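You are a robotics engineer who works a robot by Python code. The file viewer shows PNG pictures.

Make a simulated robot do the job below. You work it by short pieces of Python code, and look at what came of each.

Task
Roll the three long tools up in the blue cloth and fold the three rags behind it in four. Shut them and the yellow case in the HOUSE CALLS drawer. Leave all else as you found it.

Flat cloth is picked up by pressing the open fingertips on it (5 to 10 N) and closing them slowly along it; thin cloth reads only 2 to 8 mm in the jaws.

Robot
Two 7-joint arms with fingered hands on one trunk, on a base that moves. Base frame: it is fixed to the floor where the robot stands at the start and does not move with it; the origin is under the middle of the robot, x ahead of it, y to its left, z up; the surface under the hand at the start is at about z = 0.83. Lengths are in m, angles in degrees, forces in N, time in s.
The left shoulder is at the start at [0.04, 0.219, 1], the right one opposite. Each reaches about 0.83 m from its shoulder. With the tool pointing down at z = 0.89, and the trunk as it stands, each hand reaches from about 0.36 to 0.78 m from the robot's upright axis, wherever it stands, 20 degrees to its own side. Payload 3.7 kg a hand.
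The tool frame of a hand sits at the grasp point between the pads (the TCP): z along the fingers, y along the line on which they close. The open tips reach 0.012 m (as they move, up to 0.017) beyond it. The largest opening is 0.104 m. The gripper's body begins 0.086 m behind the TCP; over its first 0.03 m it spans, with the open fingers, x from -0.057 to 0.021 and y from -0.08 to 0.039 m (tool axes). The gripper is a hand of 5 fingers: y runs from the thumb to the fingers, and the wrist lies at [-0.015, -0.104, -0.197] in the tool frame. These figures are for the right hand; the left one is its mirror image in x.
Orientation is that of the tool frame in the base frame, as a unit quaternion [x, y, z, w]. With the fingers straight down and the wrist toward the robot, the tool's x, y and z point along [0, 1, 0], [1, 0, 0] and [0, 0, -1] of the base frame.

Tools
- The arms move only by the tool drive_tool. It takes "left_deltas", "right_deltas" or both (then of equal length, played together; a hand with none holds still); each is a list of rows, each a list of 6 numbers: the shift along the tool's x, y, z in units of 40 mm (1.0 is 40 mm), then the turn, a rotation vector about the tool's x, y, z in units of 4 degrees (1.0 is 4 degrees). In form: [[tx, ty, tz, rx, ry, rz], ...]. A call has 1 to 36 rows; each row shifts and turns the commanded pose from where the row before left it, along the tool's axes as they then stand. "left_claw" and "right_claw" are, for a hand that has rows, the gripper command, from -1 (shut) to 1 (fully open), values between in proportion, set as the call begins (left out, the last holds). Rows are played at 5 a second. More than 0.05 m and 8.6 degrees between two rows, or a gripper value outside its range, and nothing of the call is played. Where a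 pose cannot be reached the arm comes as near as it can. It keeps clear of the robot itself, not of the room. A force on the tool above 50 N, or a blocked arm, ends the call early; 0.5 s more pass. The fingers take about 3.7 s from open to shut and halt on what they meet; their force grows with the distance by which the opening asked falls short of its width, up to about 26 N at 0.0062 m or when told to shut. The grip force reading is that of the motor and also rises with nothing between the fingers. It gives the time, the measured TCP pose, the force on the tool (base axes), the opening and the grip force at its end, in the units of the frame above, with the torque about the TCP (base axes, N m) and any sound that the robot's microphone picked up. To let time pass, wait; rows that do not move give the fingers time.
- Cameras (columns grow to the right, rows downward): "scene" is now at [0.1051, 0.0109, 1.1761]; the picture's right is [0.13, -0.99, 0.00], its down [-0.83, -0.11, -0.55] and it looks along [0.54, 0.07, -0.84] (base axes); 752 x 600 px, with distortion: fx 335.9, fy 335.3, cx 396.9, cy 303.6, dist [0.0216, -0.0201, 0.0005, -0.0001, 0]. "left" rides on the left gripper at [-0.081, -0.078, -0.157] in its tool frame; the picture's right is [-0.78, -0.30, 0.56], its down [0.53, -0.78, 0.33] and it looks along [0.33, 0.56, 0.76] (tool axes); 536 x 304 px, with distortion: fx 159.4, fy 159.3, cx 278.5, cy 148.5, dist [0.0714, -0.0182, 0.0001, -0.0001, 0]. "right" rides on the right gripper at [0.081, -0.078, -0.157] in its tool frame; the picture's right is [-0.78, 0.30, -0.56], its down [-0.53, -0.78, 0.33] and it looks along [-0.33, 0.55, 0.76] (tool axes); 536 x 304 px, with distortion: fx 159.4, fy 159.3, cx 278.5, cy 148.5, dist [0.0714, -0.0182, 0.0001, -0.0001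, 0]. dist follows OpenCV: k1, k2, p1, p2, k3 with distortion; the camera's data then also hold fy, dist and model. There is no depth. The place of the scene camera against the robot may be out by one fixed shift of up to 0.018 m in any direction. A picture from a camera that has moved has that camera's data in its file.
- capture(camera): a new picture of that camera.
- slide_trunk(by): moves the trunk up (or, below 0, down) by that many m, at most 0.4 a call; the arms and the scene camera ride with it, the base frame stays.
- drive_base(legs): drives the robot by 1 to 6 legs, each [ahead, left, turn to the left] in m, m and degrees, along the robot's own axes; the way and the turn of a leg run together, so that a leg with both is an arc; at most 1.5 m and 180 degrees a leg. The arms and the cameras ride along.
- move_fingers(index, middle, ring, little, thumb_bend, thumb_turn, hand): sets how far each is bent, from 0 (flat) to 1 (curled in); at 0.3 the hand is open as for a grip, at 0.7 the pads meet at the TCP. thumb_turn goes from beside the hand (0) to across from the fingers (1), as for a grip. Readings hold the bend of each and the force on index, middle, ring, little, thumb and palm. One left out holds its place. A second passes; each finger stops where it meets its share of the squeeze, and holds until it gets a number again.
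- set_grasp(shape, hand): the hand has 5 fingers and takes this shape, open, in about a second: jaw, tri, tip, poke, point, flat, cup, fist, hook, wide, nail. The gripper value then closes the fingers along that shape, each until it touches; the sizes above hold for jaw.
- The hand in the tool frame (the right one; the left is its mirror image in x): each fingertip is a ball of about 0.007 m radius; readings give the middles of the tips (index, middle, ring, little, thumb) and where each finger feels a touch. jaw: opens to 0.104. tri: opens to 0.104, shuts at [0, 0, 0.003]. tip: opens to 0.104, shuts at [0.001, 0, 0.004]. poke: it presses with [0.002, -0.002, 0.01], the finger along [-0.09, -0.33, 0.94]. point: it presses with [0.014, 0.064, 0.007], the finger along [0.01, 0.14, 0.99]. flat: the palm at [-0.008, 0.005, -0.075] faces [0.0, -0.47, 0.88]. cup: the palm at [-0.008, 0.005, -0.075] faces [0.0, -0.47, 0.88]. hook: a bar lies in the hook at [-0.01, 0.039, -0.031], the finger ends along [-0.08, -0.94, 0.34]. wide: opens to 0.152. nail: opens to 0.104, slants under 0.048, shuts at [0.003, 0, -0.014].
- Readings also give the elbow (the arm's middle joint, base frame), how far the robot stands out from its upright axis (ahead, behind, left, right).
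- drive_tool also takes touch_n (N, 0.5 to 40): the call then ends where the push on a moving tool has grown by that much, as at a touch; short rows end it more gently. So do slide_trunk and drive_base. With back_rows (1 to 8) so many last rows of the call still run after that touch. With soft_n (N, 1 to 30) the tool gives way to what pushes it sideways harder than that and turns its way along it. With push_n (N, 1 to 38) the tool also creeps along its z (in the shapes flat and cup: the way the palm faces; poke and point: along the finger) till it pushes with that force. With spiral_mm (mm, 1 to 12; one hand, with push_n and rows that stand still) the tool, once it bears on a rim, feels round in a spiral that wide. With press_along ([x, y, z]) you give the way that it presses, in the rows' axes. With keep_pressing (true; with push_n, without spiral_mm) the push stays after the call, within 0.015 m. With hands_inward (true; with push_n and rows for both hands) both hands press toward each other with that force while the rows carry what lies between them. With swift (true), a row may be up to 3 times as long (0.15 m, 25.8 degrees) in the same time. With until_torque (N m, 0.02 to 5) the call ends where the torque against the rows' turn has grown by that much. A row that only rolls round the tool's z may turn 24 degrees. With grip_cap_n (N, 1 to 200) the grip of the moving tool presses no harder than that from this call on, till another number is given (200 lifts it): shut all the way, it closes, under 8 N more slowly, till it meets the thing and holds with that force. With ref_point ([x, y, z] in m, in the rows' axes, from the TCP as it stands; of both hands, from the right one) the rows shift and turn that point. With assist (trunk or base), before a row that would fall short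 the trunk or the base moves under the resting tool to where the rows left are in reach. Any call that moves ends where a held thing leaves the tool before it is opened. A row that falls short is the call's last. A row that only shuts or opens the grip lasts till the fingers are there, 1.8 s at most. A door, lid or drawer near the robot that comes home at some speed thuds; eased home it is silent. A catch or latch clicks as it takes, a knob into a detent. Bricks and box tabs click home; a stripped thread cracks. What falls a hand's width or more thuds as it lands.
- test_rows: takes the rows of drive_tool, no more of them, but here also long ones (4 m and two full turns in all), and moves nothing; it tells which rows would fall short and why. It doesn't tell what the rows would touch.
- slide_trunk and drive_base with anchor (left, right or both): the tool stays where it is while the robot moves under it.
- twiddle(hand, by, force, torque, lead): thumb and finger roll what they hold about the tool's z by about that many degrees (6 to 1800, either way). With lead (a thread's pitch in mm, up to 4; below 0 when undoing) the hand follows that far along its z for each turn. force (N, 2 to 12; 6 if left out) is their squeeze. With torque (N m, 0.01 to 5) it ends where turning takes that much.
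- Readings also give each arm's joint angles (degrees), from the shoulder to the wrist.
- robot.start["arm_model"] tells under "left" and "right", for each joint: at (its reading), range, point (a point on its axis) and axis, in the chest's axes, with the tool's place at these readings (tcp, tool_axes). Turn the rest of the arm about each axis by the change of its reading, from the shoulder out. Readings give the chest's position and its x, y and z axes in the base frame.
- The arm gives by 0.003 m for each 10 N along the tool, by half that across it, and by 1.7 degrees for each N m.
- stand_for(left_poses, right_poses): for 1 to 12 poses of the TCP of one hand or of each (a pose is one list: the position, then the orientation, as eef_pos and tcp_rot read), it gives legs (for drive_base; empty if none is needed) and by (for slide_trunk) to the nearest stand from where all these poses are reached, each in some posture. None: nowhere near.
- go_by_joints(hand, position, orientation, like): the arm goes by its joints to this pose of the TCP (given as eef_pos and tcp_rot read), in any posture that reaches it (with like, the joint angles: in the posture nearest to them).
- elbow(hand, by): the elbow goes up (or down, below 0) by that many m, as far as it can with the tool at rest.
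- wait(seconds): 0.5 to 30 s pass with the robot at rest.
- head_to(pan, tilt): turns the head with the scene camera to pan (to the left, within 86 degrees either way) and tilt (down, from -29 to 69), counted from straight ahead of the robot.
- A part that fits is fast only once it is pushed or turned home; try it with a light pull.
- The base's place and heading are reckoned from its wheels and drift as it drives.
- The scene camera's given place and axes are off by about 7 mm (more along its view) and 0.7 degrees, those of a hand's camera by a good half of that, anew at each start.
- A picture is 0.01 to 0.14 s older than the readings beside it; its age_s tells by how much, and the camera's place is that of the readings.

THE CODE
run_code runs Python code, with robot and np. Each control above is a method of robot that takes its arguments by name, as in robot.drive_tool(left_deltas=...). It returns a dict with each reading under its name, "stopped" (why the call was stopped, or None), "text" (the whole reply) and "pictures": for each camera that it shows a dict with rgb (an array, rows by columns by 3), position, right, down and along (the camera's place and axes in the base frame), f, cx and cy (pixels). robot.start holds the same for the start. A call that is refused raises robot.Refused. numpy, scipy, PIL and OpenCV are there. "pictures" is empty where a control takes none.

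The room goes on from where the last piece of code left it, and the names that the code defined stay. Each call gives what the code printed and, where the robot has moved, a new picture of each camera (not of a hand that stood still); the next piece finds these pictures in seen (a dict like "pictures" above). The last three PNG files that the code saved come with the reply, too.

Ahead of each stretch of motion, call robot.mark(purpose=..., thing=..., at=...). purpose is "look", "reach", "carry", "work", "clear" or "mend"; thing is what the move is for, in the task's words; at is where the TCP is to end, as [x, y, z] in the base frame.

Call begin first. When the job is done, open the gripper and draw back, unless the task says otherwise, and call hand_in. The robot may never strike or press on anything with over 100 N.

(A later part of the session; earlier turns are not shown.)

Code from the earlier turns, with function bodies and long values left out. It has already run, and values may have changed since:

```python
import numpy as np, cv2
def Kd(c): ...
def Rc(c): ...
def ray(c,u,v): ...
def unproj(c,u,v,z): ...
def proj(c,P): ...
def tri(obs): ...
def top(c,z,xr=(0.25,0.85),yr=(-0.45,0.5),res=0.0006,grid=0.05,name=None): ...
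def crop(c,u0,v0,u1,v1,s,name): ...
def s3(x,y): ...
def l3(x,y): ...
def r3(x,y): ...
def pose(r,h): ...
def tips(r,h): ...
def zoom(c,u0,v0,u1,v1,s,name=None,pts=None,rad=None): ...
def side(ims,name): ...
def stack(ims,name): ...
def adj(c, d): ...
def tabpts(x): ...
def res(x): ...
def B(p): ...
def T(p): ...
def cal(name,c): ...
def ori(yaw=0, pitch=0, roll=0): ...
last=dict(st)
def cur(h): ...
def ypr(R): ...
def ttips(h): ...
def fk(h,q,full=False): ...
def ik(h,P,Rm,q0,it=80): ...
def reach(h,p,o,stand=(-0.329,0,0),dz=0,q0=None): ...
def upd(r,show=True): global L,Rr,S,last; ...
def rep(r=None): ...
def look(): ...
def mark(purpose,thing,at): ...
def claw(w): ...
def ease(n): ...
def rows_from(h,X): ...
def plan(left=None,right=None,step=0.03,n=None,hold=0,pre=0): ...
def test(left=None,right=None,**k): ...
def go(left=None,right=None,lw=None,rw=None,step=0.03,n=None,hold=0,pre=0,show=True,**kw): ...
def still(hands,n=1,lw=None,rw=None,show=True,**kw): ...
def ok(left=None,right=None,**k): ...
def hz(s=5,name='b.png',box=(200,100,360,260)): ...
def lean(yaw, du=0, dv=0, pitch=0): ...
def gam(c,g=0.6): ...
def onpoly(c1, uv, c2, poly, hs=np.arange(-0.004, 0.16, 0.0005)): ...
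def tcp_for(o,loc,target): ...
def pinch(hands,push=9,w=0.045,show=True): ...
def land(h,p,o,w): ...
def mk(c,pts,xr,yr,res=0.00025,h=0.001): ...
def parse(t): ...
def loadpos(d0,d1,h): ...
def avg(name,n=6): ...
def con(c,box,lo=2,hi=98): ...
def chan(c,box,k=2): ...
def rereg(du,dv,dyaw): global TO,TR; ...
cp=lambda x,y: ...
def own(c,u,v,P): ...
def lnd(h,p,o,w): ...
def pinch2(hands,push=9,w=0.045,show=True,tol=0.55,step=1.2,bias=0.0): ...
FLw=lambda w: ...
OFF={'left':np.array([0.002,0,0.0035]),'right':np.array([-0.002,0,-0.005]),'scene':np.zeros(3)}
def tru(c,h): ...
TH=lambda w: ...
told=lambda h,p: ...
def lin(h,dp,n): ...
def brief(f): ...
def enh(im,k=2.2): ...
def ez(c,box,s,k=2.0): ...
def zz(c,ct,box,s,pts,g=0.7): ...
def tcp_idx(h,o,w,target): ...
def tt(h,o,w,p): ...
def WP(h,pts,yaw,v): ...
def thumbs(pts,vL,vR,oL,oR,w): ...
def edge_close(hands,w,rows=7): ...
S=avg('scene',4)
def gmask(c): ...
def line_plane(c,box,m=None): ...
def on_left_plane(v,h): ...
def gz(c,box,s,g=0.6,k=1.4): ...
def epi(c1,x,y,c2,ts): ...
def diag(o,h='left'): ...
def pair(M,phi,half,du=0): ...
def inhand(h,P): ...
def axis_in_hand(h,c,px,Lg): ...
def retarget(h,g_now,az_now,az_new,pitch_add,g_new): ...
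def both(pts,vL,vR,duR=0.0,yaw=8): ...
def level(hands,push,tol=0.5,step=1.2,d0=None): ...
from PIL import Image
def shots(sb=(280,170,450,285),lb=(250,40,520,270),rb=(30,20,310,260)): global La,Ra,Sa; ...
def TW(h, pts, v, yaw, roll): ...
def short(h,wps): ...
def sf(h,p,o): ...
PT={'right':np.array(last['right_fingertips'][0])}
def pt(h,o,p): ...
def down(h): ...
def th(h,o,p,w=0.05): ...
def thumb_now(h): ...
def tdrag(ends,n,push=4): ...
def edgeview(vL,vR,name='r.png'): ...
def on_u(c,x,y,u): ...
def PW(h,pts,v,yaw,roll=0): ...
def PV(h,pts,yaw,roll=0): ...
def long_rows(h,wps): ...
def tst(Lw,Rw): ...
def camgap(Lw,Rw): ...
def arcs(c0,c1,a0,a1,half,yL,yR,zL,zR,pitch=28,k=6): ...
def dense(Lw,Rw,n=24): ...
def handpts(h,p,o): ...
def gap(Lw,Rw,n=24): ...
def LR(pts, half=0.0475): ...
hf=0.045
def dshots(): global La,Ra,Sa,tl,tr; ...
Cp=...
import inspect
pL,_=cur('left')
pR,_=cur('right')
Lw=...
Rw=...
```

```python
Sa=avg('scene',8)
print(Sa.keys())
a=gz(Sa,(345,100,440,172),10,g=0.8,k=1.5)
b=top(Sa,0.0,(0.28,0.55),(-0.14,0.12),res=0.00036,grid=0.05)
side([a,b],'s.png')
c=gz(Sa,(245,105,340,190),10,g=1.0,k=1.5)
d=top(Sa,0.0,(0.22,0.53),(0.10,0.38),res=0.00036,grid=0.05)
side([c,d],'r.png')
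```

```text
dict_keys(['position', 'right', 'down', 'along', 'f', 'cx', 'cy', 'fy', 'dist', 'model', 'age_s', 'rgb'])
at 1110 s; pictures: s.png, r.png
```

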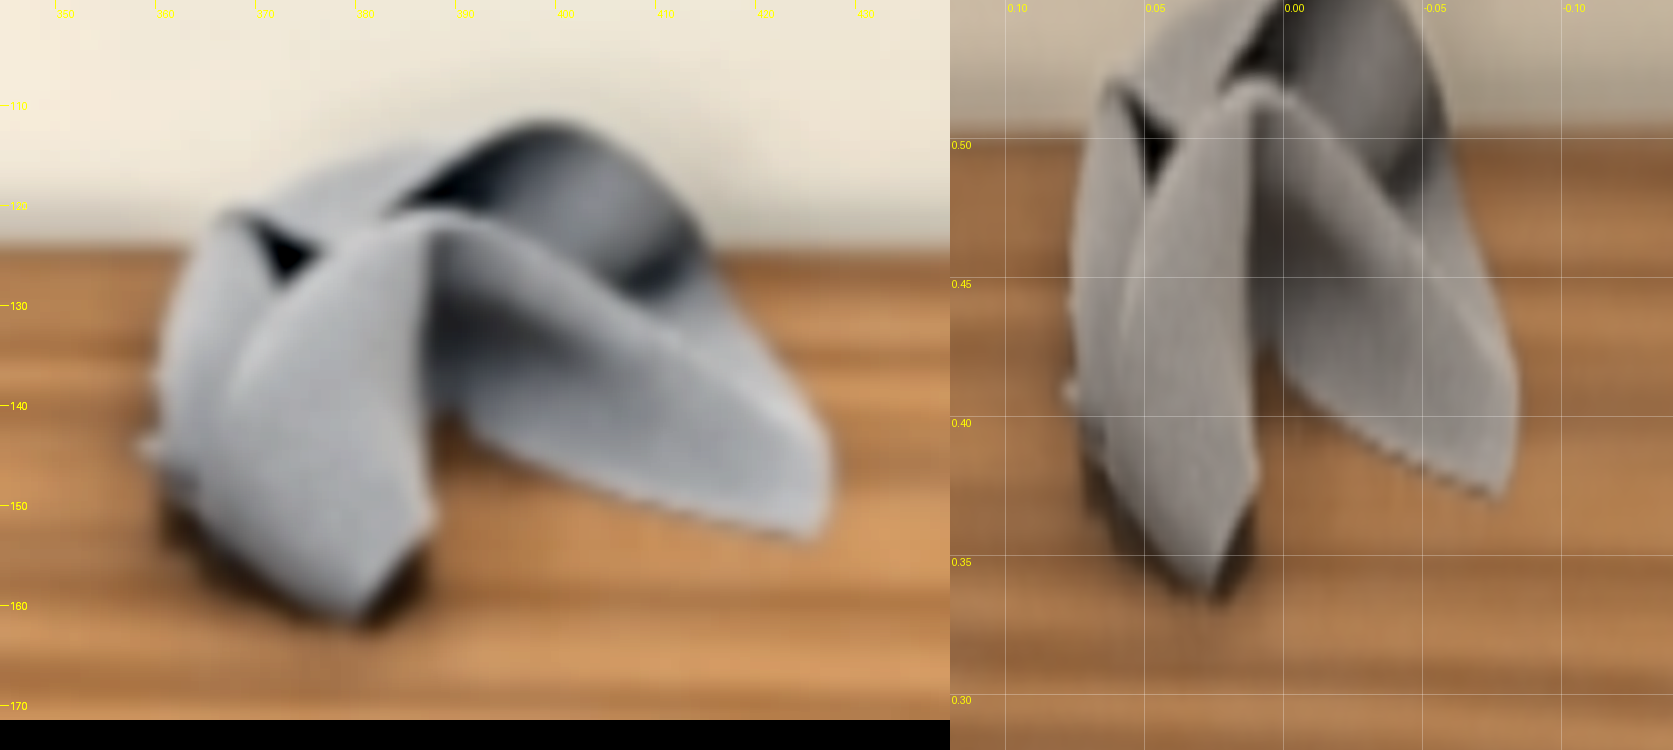

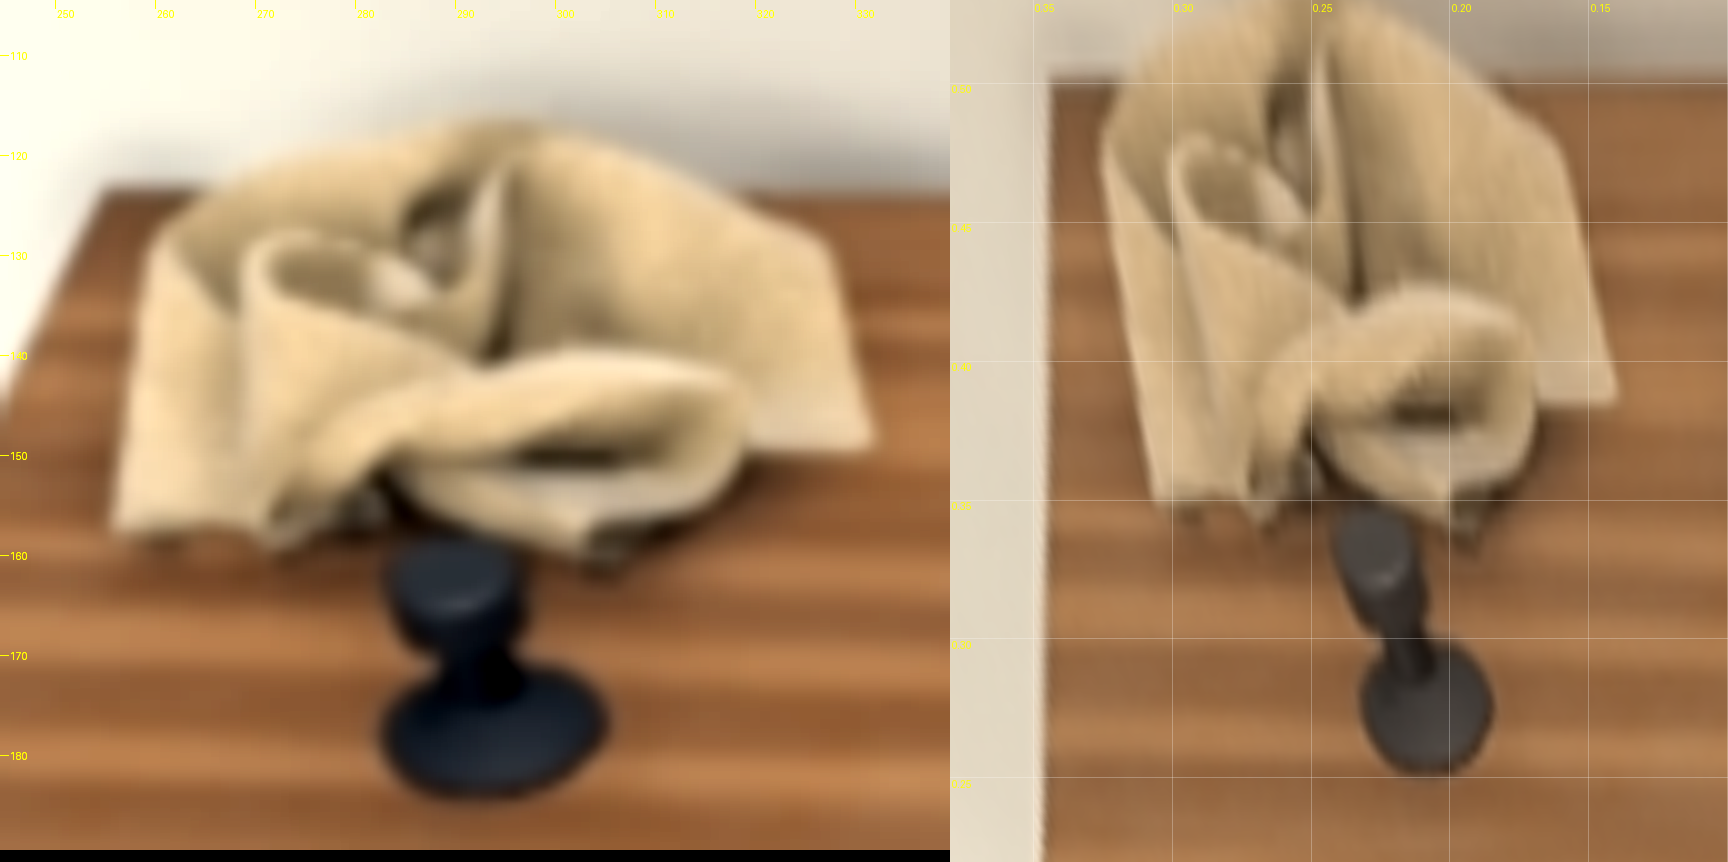

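```python
print(PT)
for o in [(6,22,2),(12,22,2),(12,25,2),(15,24,0)]:
    for tip in [(0.386,-0.069,0.008)]:
        Rw=[pt('right',(12,22,2),(0.2,-0.13,0.09)),pt('right',o,(tip[0]-0.01,tip[1],0.05)),pt('right',o,tip)]
        print(o,Rw[-1], short('right',Rw))
r=last['right'] if isinstance(last,dict) and 'right' in last else None
print(type(last), list(last.keys()) if isinstance(last,dict) else '')
```

```text
{'right': array([ 0.0152,  0.0632, -0.0006]), 'left': array([-0.0152,  0.0632, -0.0006])}
(6, 22, 2) (array([ 0.3314, -0.0894, -0.0117]), (6, 22, 2)) ok
(12, 22, 2) (array([ 0.3339, -0.0952, -0.0117]), (12, 22, 2)) right hand would fall short: row 13, 14 (row 13: the arm is stretched; short by 0.006 m and 0.0 degrees; the last pose is in reach with the trunk moved by -0.05 m; with a
(12, 25, 2) (array([ 0.3352, -0.0948, -0.0148]), (12, 25, 2)) right hand would fall short: row 14 (row 14: the arm is stretched; short by 0.009 m and 0.0 degrees; the last pose is in reach with the trunk moved by -0.05 m; with assis
(15, 24, 0) (array([ 0.3364, -0.0986, -0.0133]), (15, 24, 0)) right hand would fall short: row 13, 14 (row 13: the arm is stretched; short by 0.006 m and 0.0 degrees; the last pose is in reach with the trunk moved by -0.05 m; with a
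<class 'dict'> ['stopped', 'text', 't', 'left_eef_pos', 'left_tcp_rot', 'left_wrist_force', 'left_wrist_torque', 'left_width', 'left_finger_force', 'left_shape', 'left_bend', 'left_finger forces', 'left_fingertips', 'left_joint angles', 'left_elbow', 'right_eef_pos', 'right_tcp_rot', 'right_wrist_force', 'right_wrist_torque', 'right_width', 'right_finger_force', 'right_shape', 'right_bend', 'right_finger forces', 'right_fingertips', 'right_joint angles', 'right_elbow', 'trunk travel left (down, up)', 'robot x, y, heading', 'stands out', 'chest position', 'chest axes', 'head pan, tilt', 'pictures', 'arm_model', 'taken', "left joints allow a turn about the tool's z of", "right joints allow a turn about the tool's z of", 'right_touch', 'stopped in row 8 (right hand)', 'left_mean force', 'left_touch', 'right_mean force', 'stopped in row 9 (right hand)', 'left hand out of reach, approached as far as the arm can', 'stopped in row 11 (left hand)', 'stopped in row 5 (right hand)', 'stopped in row 2 (right hand)', 'stopped in row 3 (right hand)', 'stopped in row 11 (right hand)', 'stopped in row 9 (left hand)', 'stopped in row 24 (left hand)', 'stopped in row 10 (left hand)', 'stopped in row 7 (left hand)', 'stopped in row 6 (right hand)', 'stopped in row 15 (left hand)', 'stopped in row 4 (left hand)', 'stopped in row 12 (right hand)', 'stopped in row 6 (left hand)']
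at 1110 s; pictures: scene
```

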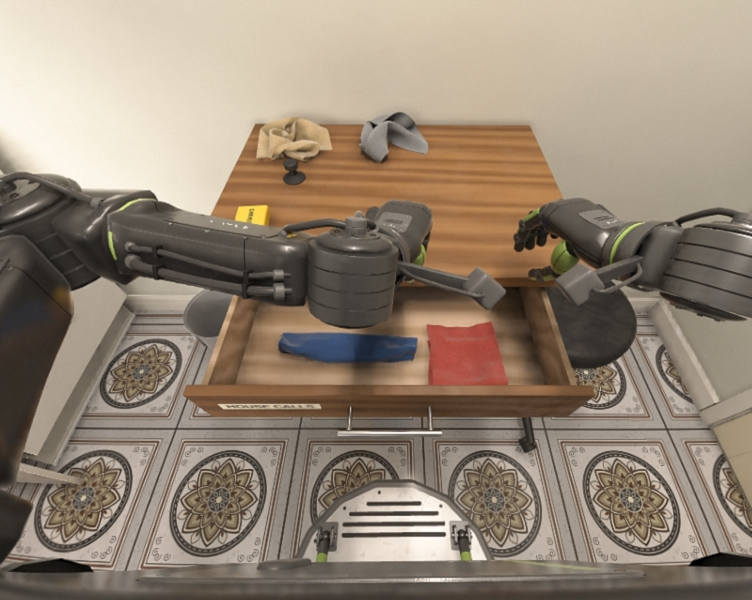

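```python
print(last['stands out'], last['chest position'], last['trunk travel left (down, up)'])
import re
tip=(0.392,-0.068,0.006)
for yaw in (-8,0,6):
  for pitch in (22,25):
    for roll in (-8,2,10):
        o=(yaw,pitch,roll)
        Rw=[pt('right',o,(0.2,-0.13,0.09)),pt('right',o,(tip[0]-0.01,tip[1],0.05)),pt('right',o,tip)]
        s=short('right',Rw)
        m=re.search(r'short by ([0-9.]+) m and ([0-9.]+)',s)
        print(o, 'ok' if s=='ok' else (m.groups() if m else s[:100]), '' if s=='ok' else s[28:60])
```

```text
[0.48, 0.39, 0.38, 0.58] [-0.1254, 0.1263, 1.0873] [-0.325, 0.146]
(-8, 22, -8) ('0.015', '0.0')  row 12, 13, 14 (row 12: joint 4
(-8, 22, 2) ('0.019', '0.0')  row 13, 14 (row 13: the arm is 
(-8, 22, 10) ('0.011', '0.0')  row 13, 14 (row 13: the arm is 
(-8, 25, -8) ('0.007', '0.0')  row 12, 13, 14 (row 12: the arm
(-8, 25, 2) ('0.017', '0.0')  row 13, 14 (row 13: joint 4 at 
(-8, 25, 10) ('0.006', '0.0')  row 13, 14 (row 13: the arm is 
(0, 22, -8) ('0.022', '0.0')  row 13 (row 13: joint 4 at its 
(0, 22, 2) ('0.01', '0.0')  row 13, 14 (row 13: the arm is 
(0, 22, 10) ('0.006', '0.0')  row 13, 14 (row 13: the arm is 
(0, 25, -8) ('0.011', '0.0')  row 13, 14 (row 13: the arm is 
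(0, 25, 2) ('0.008', '0.0')  row 14 (row 14: the arm is stre
(0, 25, 10) ('0.009', '0.0')  row 14 (row 14: the arm is stre
(6, 22, -8) ('0.016', '0.0')  row 13, 14 (row 13: the arm is 
(6, 22, 2) ('0.013', '0.0')  row 13, 14 (row 13: the arm is 
(6, 22, 10) ('0.015', '0.0')  row 13, 14 (row 13: the arm is 
(6, 25, -8) ('0.005', '0.0')  row 13, 14 (row 13: the arm is 
(6, 25, 2) ('0.004', '0.0')  row 13, 14 (row 13: the arm is 
(6, 25, 10) ('0.006', '0.0')  row 13, 14 (row 13: the arm is
at 1110 s; pictures: scene
```

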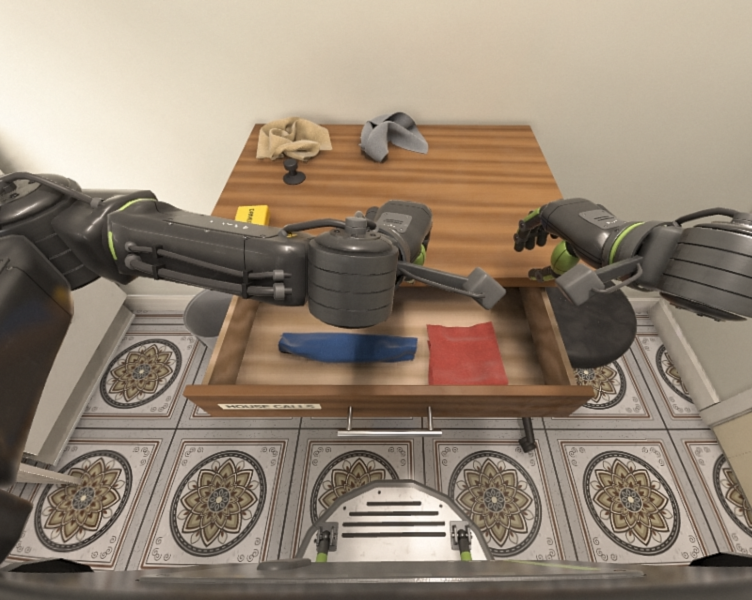

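```python
mark('reach','gray rag',(0.335,-0.09,-0.01))
r=robot.drive_base(legs=[[0.05,0,0]]); upd(r); print(r['stopped'], r['robot x, y, heading'])
r=robot.set_grasp(shape='point',hand='right'); upd(r)
look()
print(cur('left')[0],cur('right')[0])
top(S,0,(-0.1,0.55),(-0.42,0.42),name='s.png')
o=(8,22,2)
Rw=[pt('right',o,(0.22,-0.125,0.085)),pt('right',o,(0.36,-0.075,0.06)),pt('right',o,(0.388,-0.068,0.035))]
Lw=[(np.array([0.02,0.04,0.085]),(-14,22,-2)),(np.array([0.03,0.09,0.085]),(-12,25,-1)),(np.array([0.035,0.11,0.085]),(-12,26,0))]
print(gap(Lw,Rw)); print(tst(Lw,Rw))
```

```text
t1111.6 L [ 0.0114 -0.0313  0.0788] [-14.6  20.2  -1.9] F [-0.4  1.1  0.3] w 0.0297 g 0.1 ff [0.0, 0.0, 0.0, 0.1, 0.0, 0.0] q [ 82  22 -89 129  26 -92  90]
 t1111.6 R [ 0.017  -0.1926  0.0858] [15.  20.   2.2] F [-0.4 -0.7 -0.1] w 0.0305 g 0.2 ff [0.0, 0.1, 0.1, 0.0, 0.1, 0.0] q [ 72  73 -76 141  35 -59  67]
None [-0.077, 0.1191, -9.6]
 t1113.2 L [ 0.011  -0.0317  0.079 ] [-14.6  20.2  -1.9] F [-0.4  1.1  0.2] w 0.0297 g 0.1 ff [0.1, 0.0, 0.0, 0.1, 0.0, 0.1] q [ 82  22 -89 129  26 -92  90]
 t1113.2 R [ 0.0168 -0.1927  0.0859] [15.  20.2  2.2] F [-0.3 -0.6 -0.4] w 0.0 g 0.0 ff [0.0, 0.1, 0.0, 0.0, 0.0, 0.1] q [ 72  73 -76 141  35 -59  67]
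[ 0.011  -0.0317  0.079 ] [ 0.0168 -0.1927  0.0859]
[0.035 0.036 0.039 0.045 0.054 0.064 0.075 0.085 0.084 0.085 0.087 0.086 0.087 0.09  0.094 0.1   0.107 0.116 0.125 0.134 0.144 0.151 0.156 0.159]
ok
at 1113 s; pictures: scene, right, left, s.png
```

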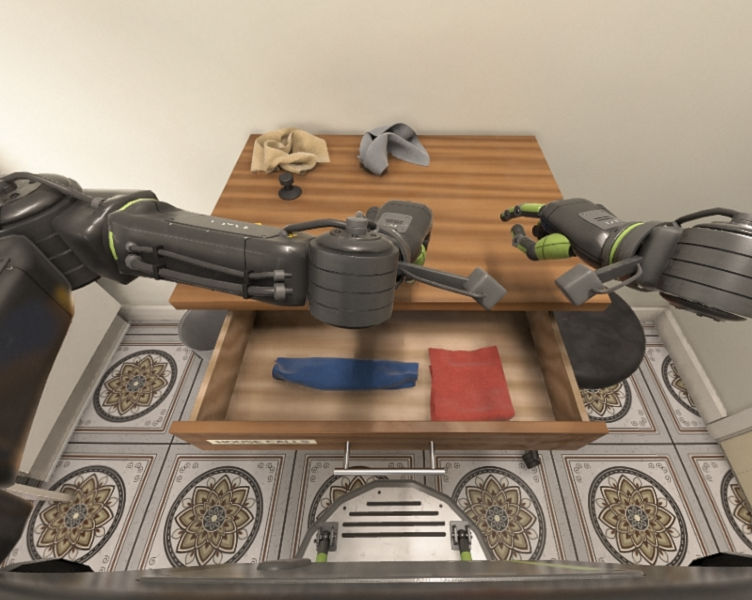

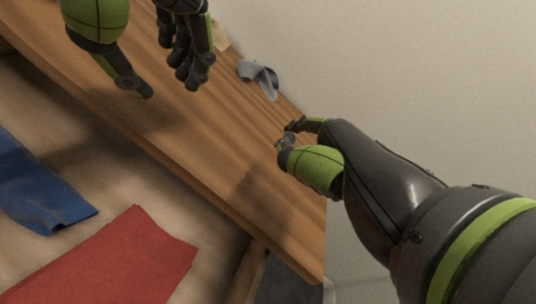

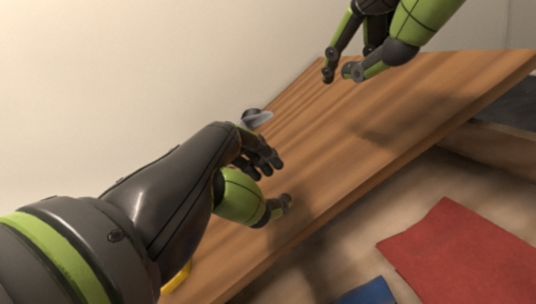

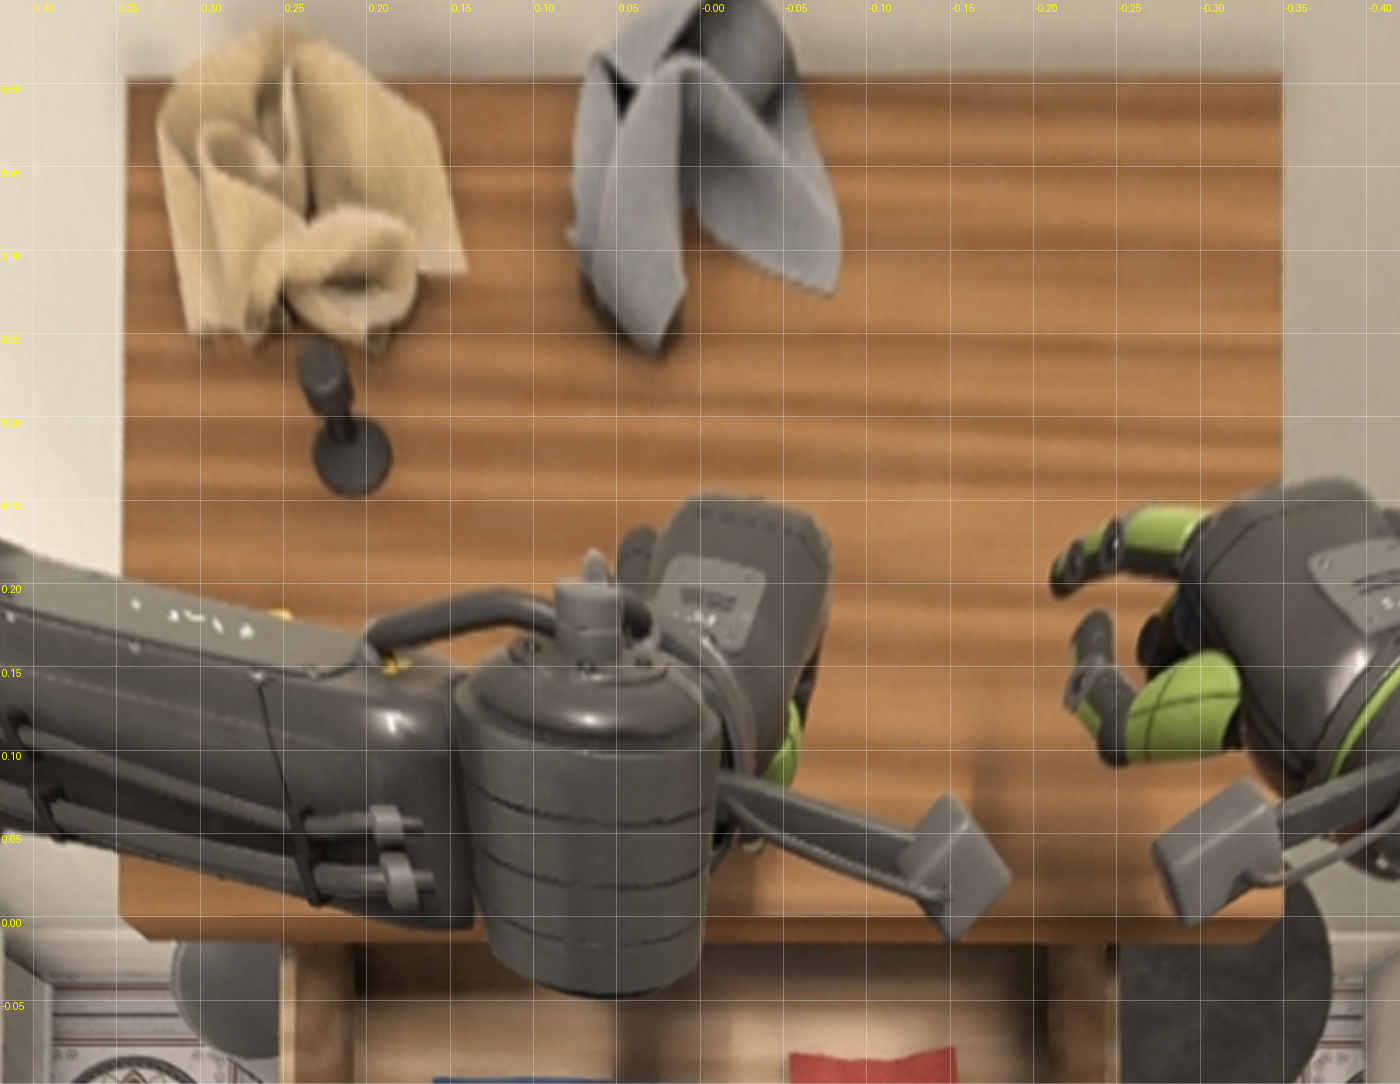

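```python
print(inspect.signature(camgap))
r=go(Lw,Rw,step=0.035,lw=0.05)
Ra=avg('right',6); Sa=avg('scene',6)
a=top(tru(Ra,'right'),0.002,(0.30,0.50),(-0.16,0.08),res=0.0003,grid=0.02)
b=top(Sa,0.002,(0.30,0.50),(-0.16,0.08),res=0.0003,grid=0.02)
side([a,b],'s.png')
print(ttips('right'))
```

```text
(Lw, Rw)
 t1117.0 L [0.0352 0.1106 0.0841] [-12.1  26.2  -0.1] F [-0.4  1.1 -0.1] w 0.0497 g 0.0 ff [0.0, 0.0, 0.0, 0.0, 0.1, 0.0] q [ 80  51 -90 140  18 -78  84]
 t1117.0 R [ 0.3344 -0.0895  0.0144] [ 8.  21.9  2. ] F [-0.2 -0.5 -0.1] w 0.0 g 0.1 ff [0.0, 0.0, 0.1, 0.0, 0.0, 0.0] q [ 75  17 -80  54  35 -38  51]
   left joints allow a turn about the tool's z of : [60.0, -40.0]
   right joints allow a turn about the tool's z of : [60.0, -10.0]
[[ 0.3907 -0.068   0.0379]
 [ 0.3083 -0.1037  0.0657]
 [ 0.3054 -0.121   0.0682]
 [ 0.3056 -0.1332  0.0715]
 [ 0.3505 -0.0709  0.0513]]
at 1117 s; pictures: scene, right, left, s.png
```

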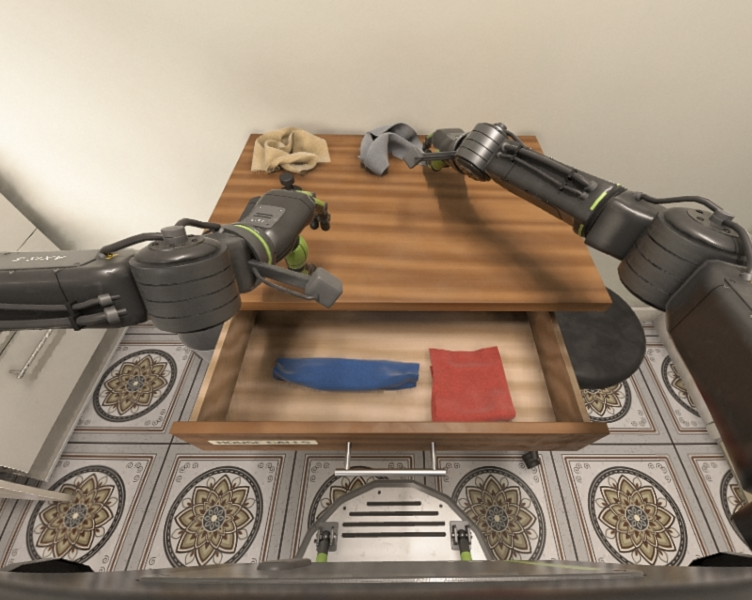

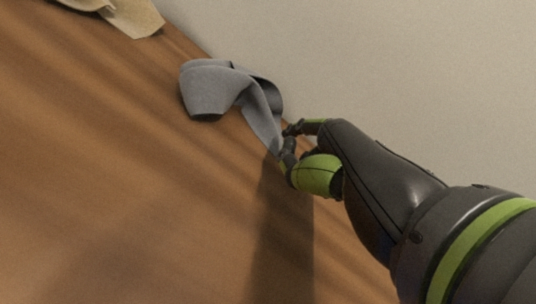

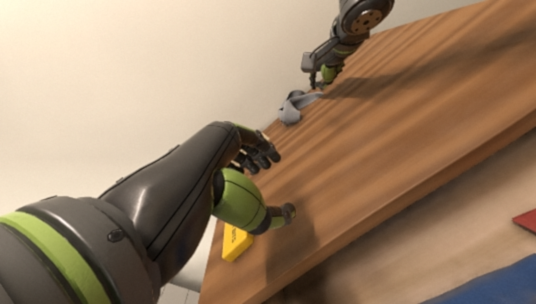

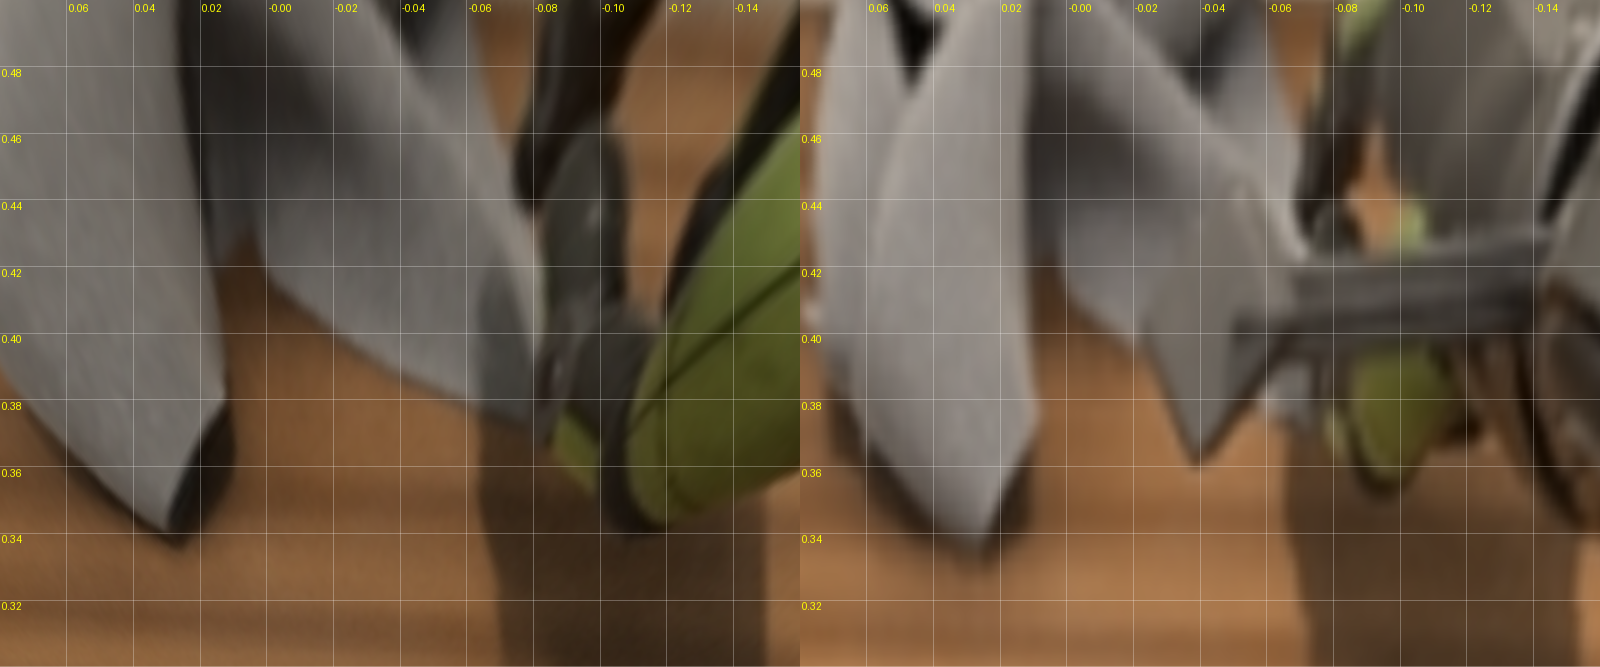

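```python
o=(8,22,2)
r=go(None,[pt('right',o,(0.388,-0.067,0.012))],step=0.012)
mark('work','gray rag',(0.03,-0.2,-0.01))
r=still(['right'],n=3,push_n=4,**down('right'))
z=ttips('right')[0][2]+OFF['right'][2]; print(z)
Rw=[pt('right',(8,22,2),(0.30,-0.075,z)),pt('right',(8,22,2),(0.21,-0.09,z)),pt('right',(10,21,2),(0.145,-0.13,z)),pt('right',(12,20,2),(0.09,-0.19,z))]
print(short('right',Rw))
r=go(None,Rw,step=0.017,pre=1,push_n=4,keep_pressing=True,**down('right'))
print(ttips('right')[0], last['right_elbow'])
Sa=avg('scene',4)
top(Sa,0.002,(-0.03,0.53),(-0.36,0.36),res=0.0006,grid=0.05,name='s.png')
```

```text
t1117.7 L [0.0354 0.1106 0.084 ] [-12.1  26.2  -0.1] F [-0.5  1.2 -0.1] w 0.0497 g 0.1 ff [0.1, 0.0, 0.0, 0.0, 0.1, 0.0] q [ 80  51 -90 140  18 -78  84]
 t1117.7 R [ 0.3342 -0.09   -0.008 ] [ 7.9 21.9  2.1] F [ 0.1 -0.6 -0.2] w 0.0 g 0.0 ff [0.1, 0.1, 0.1, 0.0, 0.0, 0.0] q [ 73  16 -80  52  32 -36  52]
   right joints allow a turn about the tool's z of : [60.0, -10.0]
 t1118.8 L [0.0351 0.1106 0.0842] [-12.1  26.2  -0.1] F [-0.5  1.1 -0.1] w 0.0497 g 0.1 ff [0.1, 0.0, 0.0, 0.0, 0.1, 0.0] q [ 80  51 -90 140  18 -78  84]
 t1118.8 R [ 0.334  -0.0898 -0.0117] [ 8.  22.2  2.1] F [ 0.1 -0.3  1.5] w 0.0 g 0.0 ff [0.1, 0.0, 0.0, 0.0, 0.1, 0.0] q [ 72  16 -79  52  32 -35  53]
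   left_mean force : [-0.24, 1.21, -0.02]
   right_mean force : [-0.22, -0.43, 0.84]
   right joints allow a turn about the tool's z of : [60.0, -10.0]
0.008787675588079472
ok
 t1124.1 L [0.035  0.1098 0.0848] [-12.1  26.2  -0.1] F [-0.4  1.1  0. ] w 0.0497 g 0.0 ff [0.0, 0.1, 0.1, 0.1, 0.1, 0.1] q [ 80  51 -90 139  18 -77  84]
 t1124.1 R [ 0.0367 -0.2163 -0.0101] [12.  20.4  2. ] F [-0.5  0.1  4.2] w 0.0 g 0.0 ff [0.0, 0.0, 0.1, 0.0, 0.1, 0.1] q [ 48  71 -71 131  14 -50  72]
   right_still pressing with : 4
   right joints allow a turn about the tool's z of : [70.0, -30.0]
[ 0.0916 -0.1903  0.012 ] [-0.0269, -0.4091, 1.011]
at 1124 s; pictures: scene, right, s.png
```

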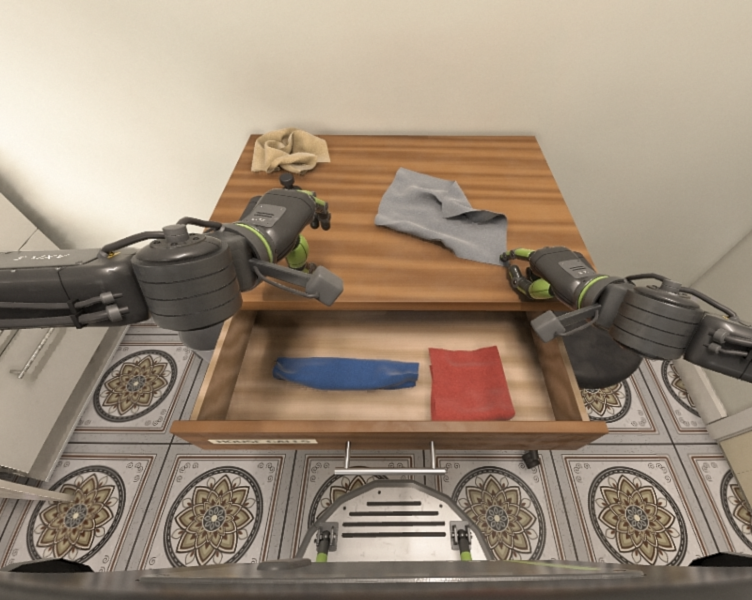

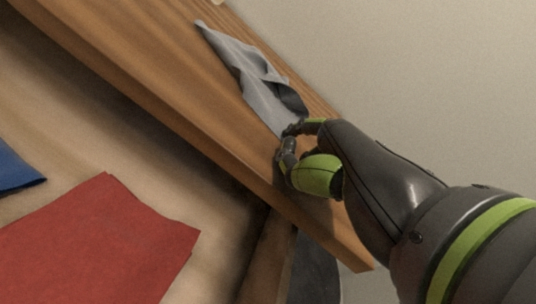

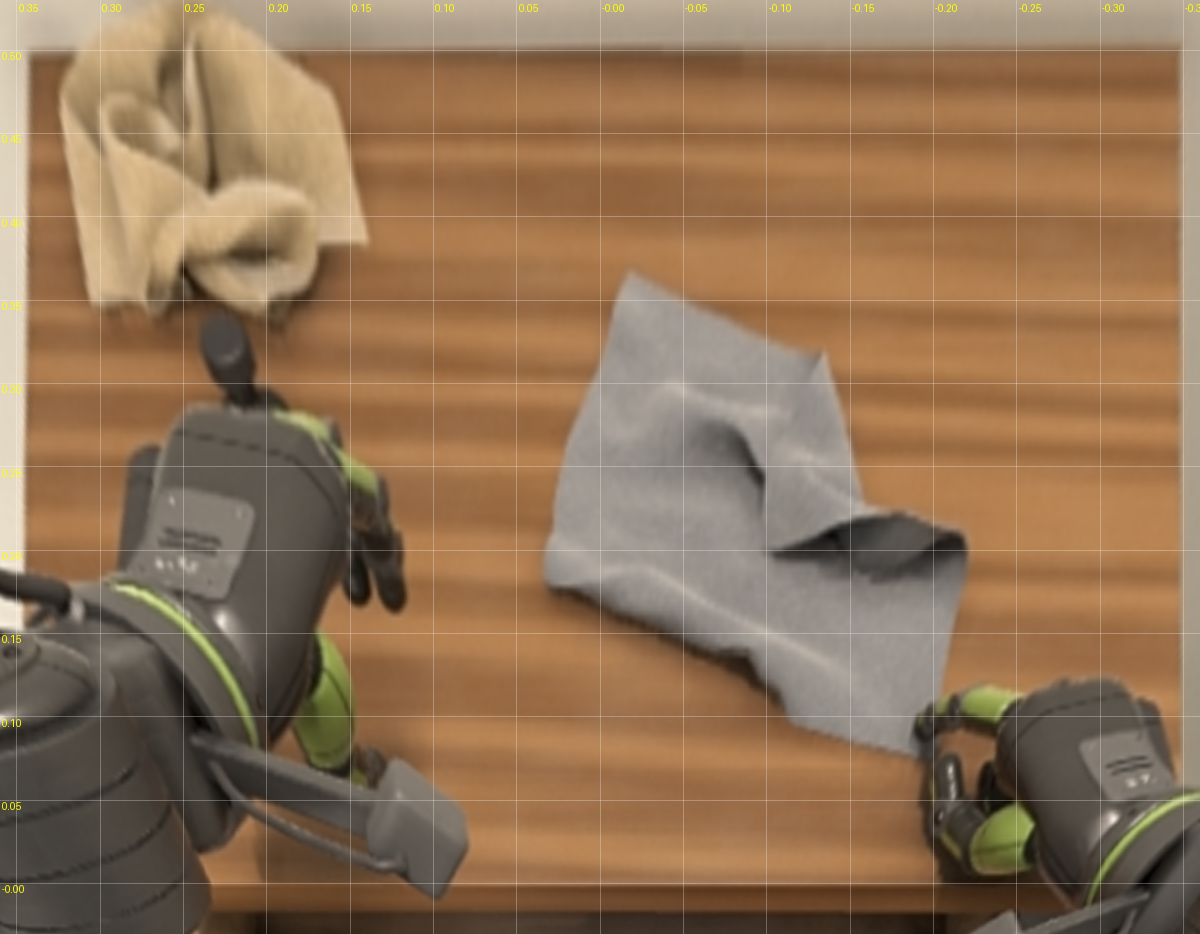

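```python
Sa=avg('scene',8); La=avg('left',8); Ra=avg('right',8)
ez(Sa,(365,160,515,272),12,k=1.8).save('s.png')
a=gz(Ra,(180,10,320,150),6,g=0.7,k=1.6)
b=gz(La,(280,60,440,170),6,g=0.8,k=1.6)
side([b,a],'r.png')
Image.fromarray(La['rgb'].astype(np.uint8)).resize((1072,608)).save('t.png')
```

```text
at 1124 s; pictures: s.png, r.png, t.png
```

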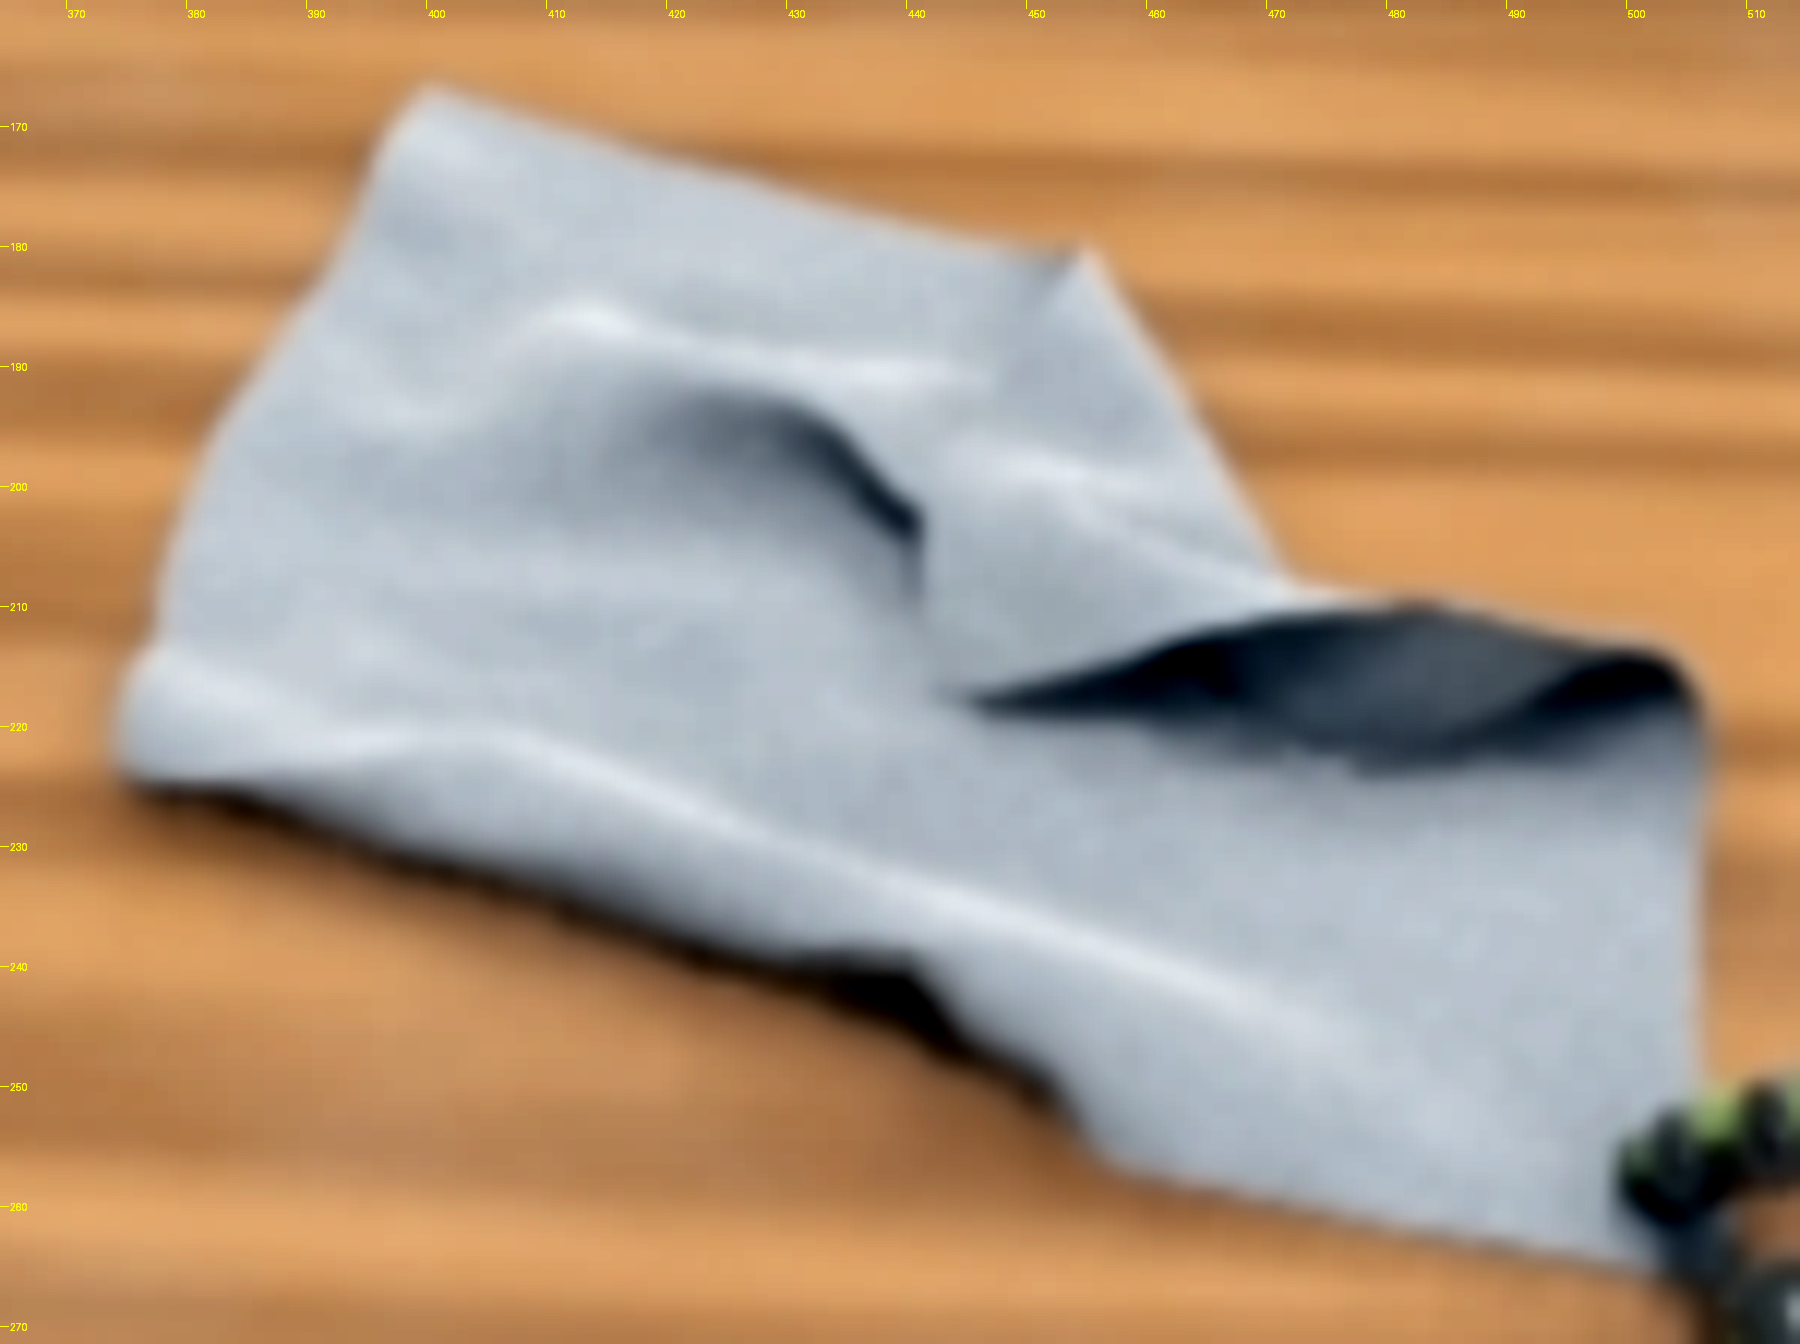

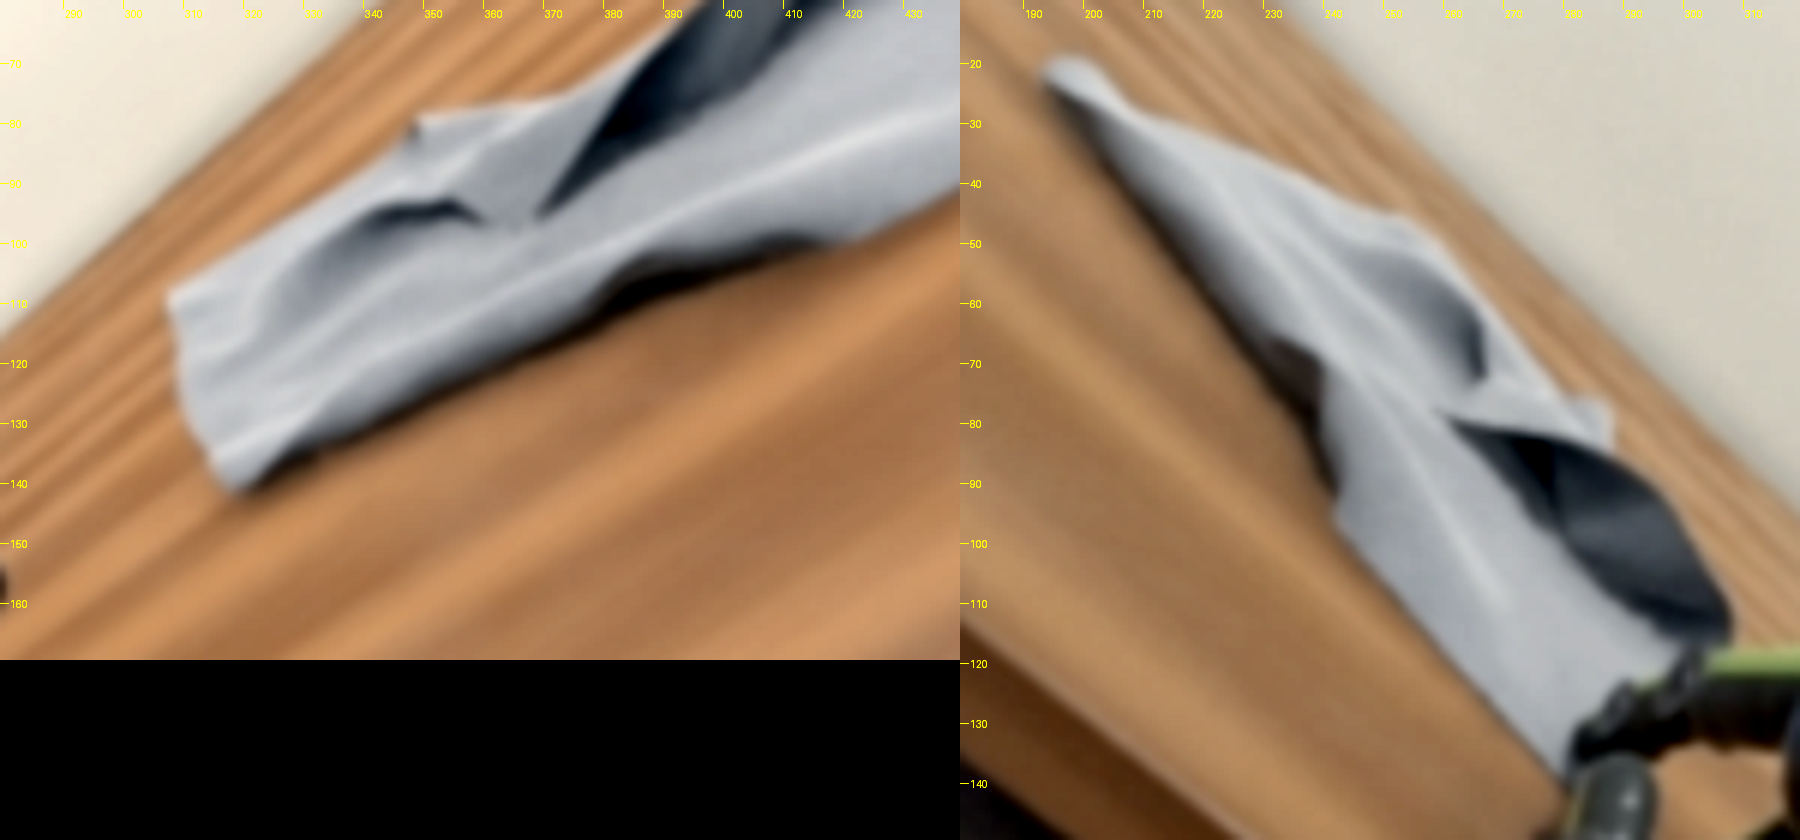

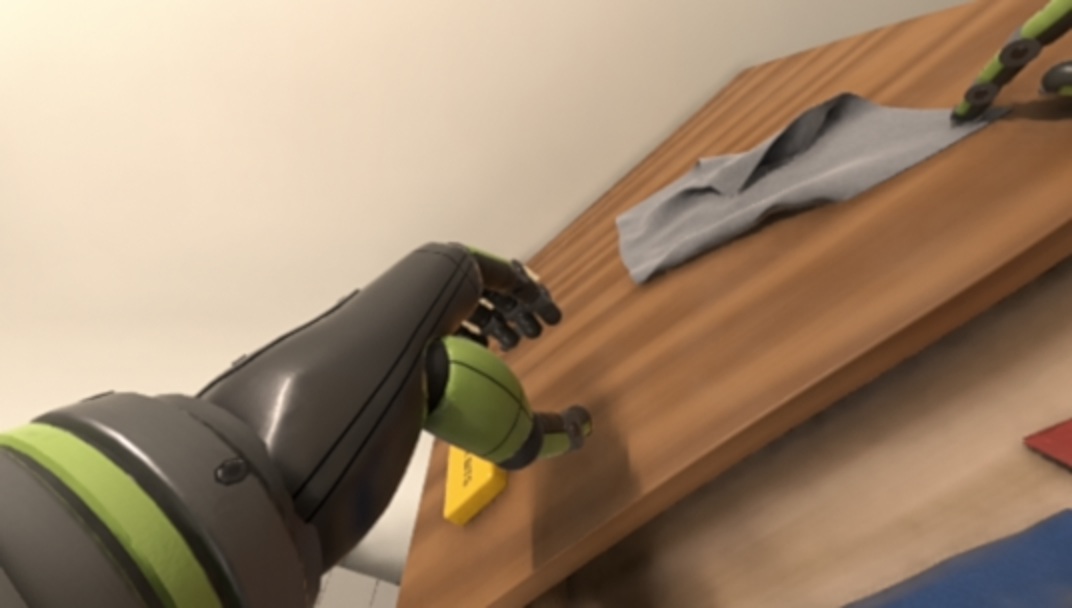

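```python
mark('work','gray rag',(-0.015,-0.216,-0.01))
r=robot.drive_base(legs=[[-0.05,0,0]]); upd(r); print(r['stopped'], r['robot x, y, heading'], r['text'][-300:])
Sa=avg('scene',4)
top(Sa,0.0,(-0.1,0.55),(-0.42,0.42),res=0.0006,grid=0.05,name='s.png')
print(ttips('right')[0])
```

```text
t1125.5 L [-0.0139  0.1096  0.0849] [-12.1  26.2  -0.1] F [-0.   1.2 -0.1] w 0.0497 g 0.1 ff [0.0, 0.0, 0.0, 0.1, 0.0, 0.0] q [ 80  51 -90 139  18 -77  84]
 t1125.5 R [-0.0117 -0.2172 -0.0106] [11.9 20.3  2.1] F [ 0.6 -0.4  3.3] w 0.0961 g 0.1 ff [0.1, 0.0, 0.0, 0.0, 0.0, 0.1] q [ 48  71 -71 131  14 -50  72]
None [-0.1273, 0.1243, -9.3] -0.4009, 1.0109]
trunk travel left (down, up): [-0.325, 0.146]
robot x, y, heading: [-0.1273, 0.1243, -9.3]
stands out: [0.52, 0.39, 0.52, 0.58]
chest position: [-0.1242, 0.1265, 1.0874]
chest axes: [[0.986, -0.1668, 0.0], [0.1668, 0.986, 0.0004], [-0.0001, -0.0004, 1.0]]
head pan, tilt: [0.0, 54.9]
[ 0.0423 -0.192   0.0108]
at 1126 s; pictures: scene, right, left, s.png
```

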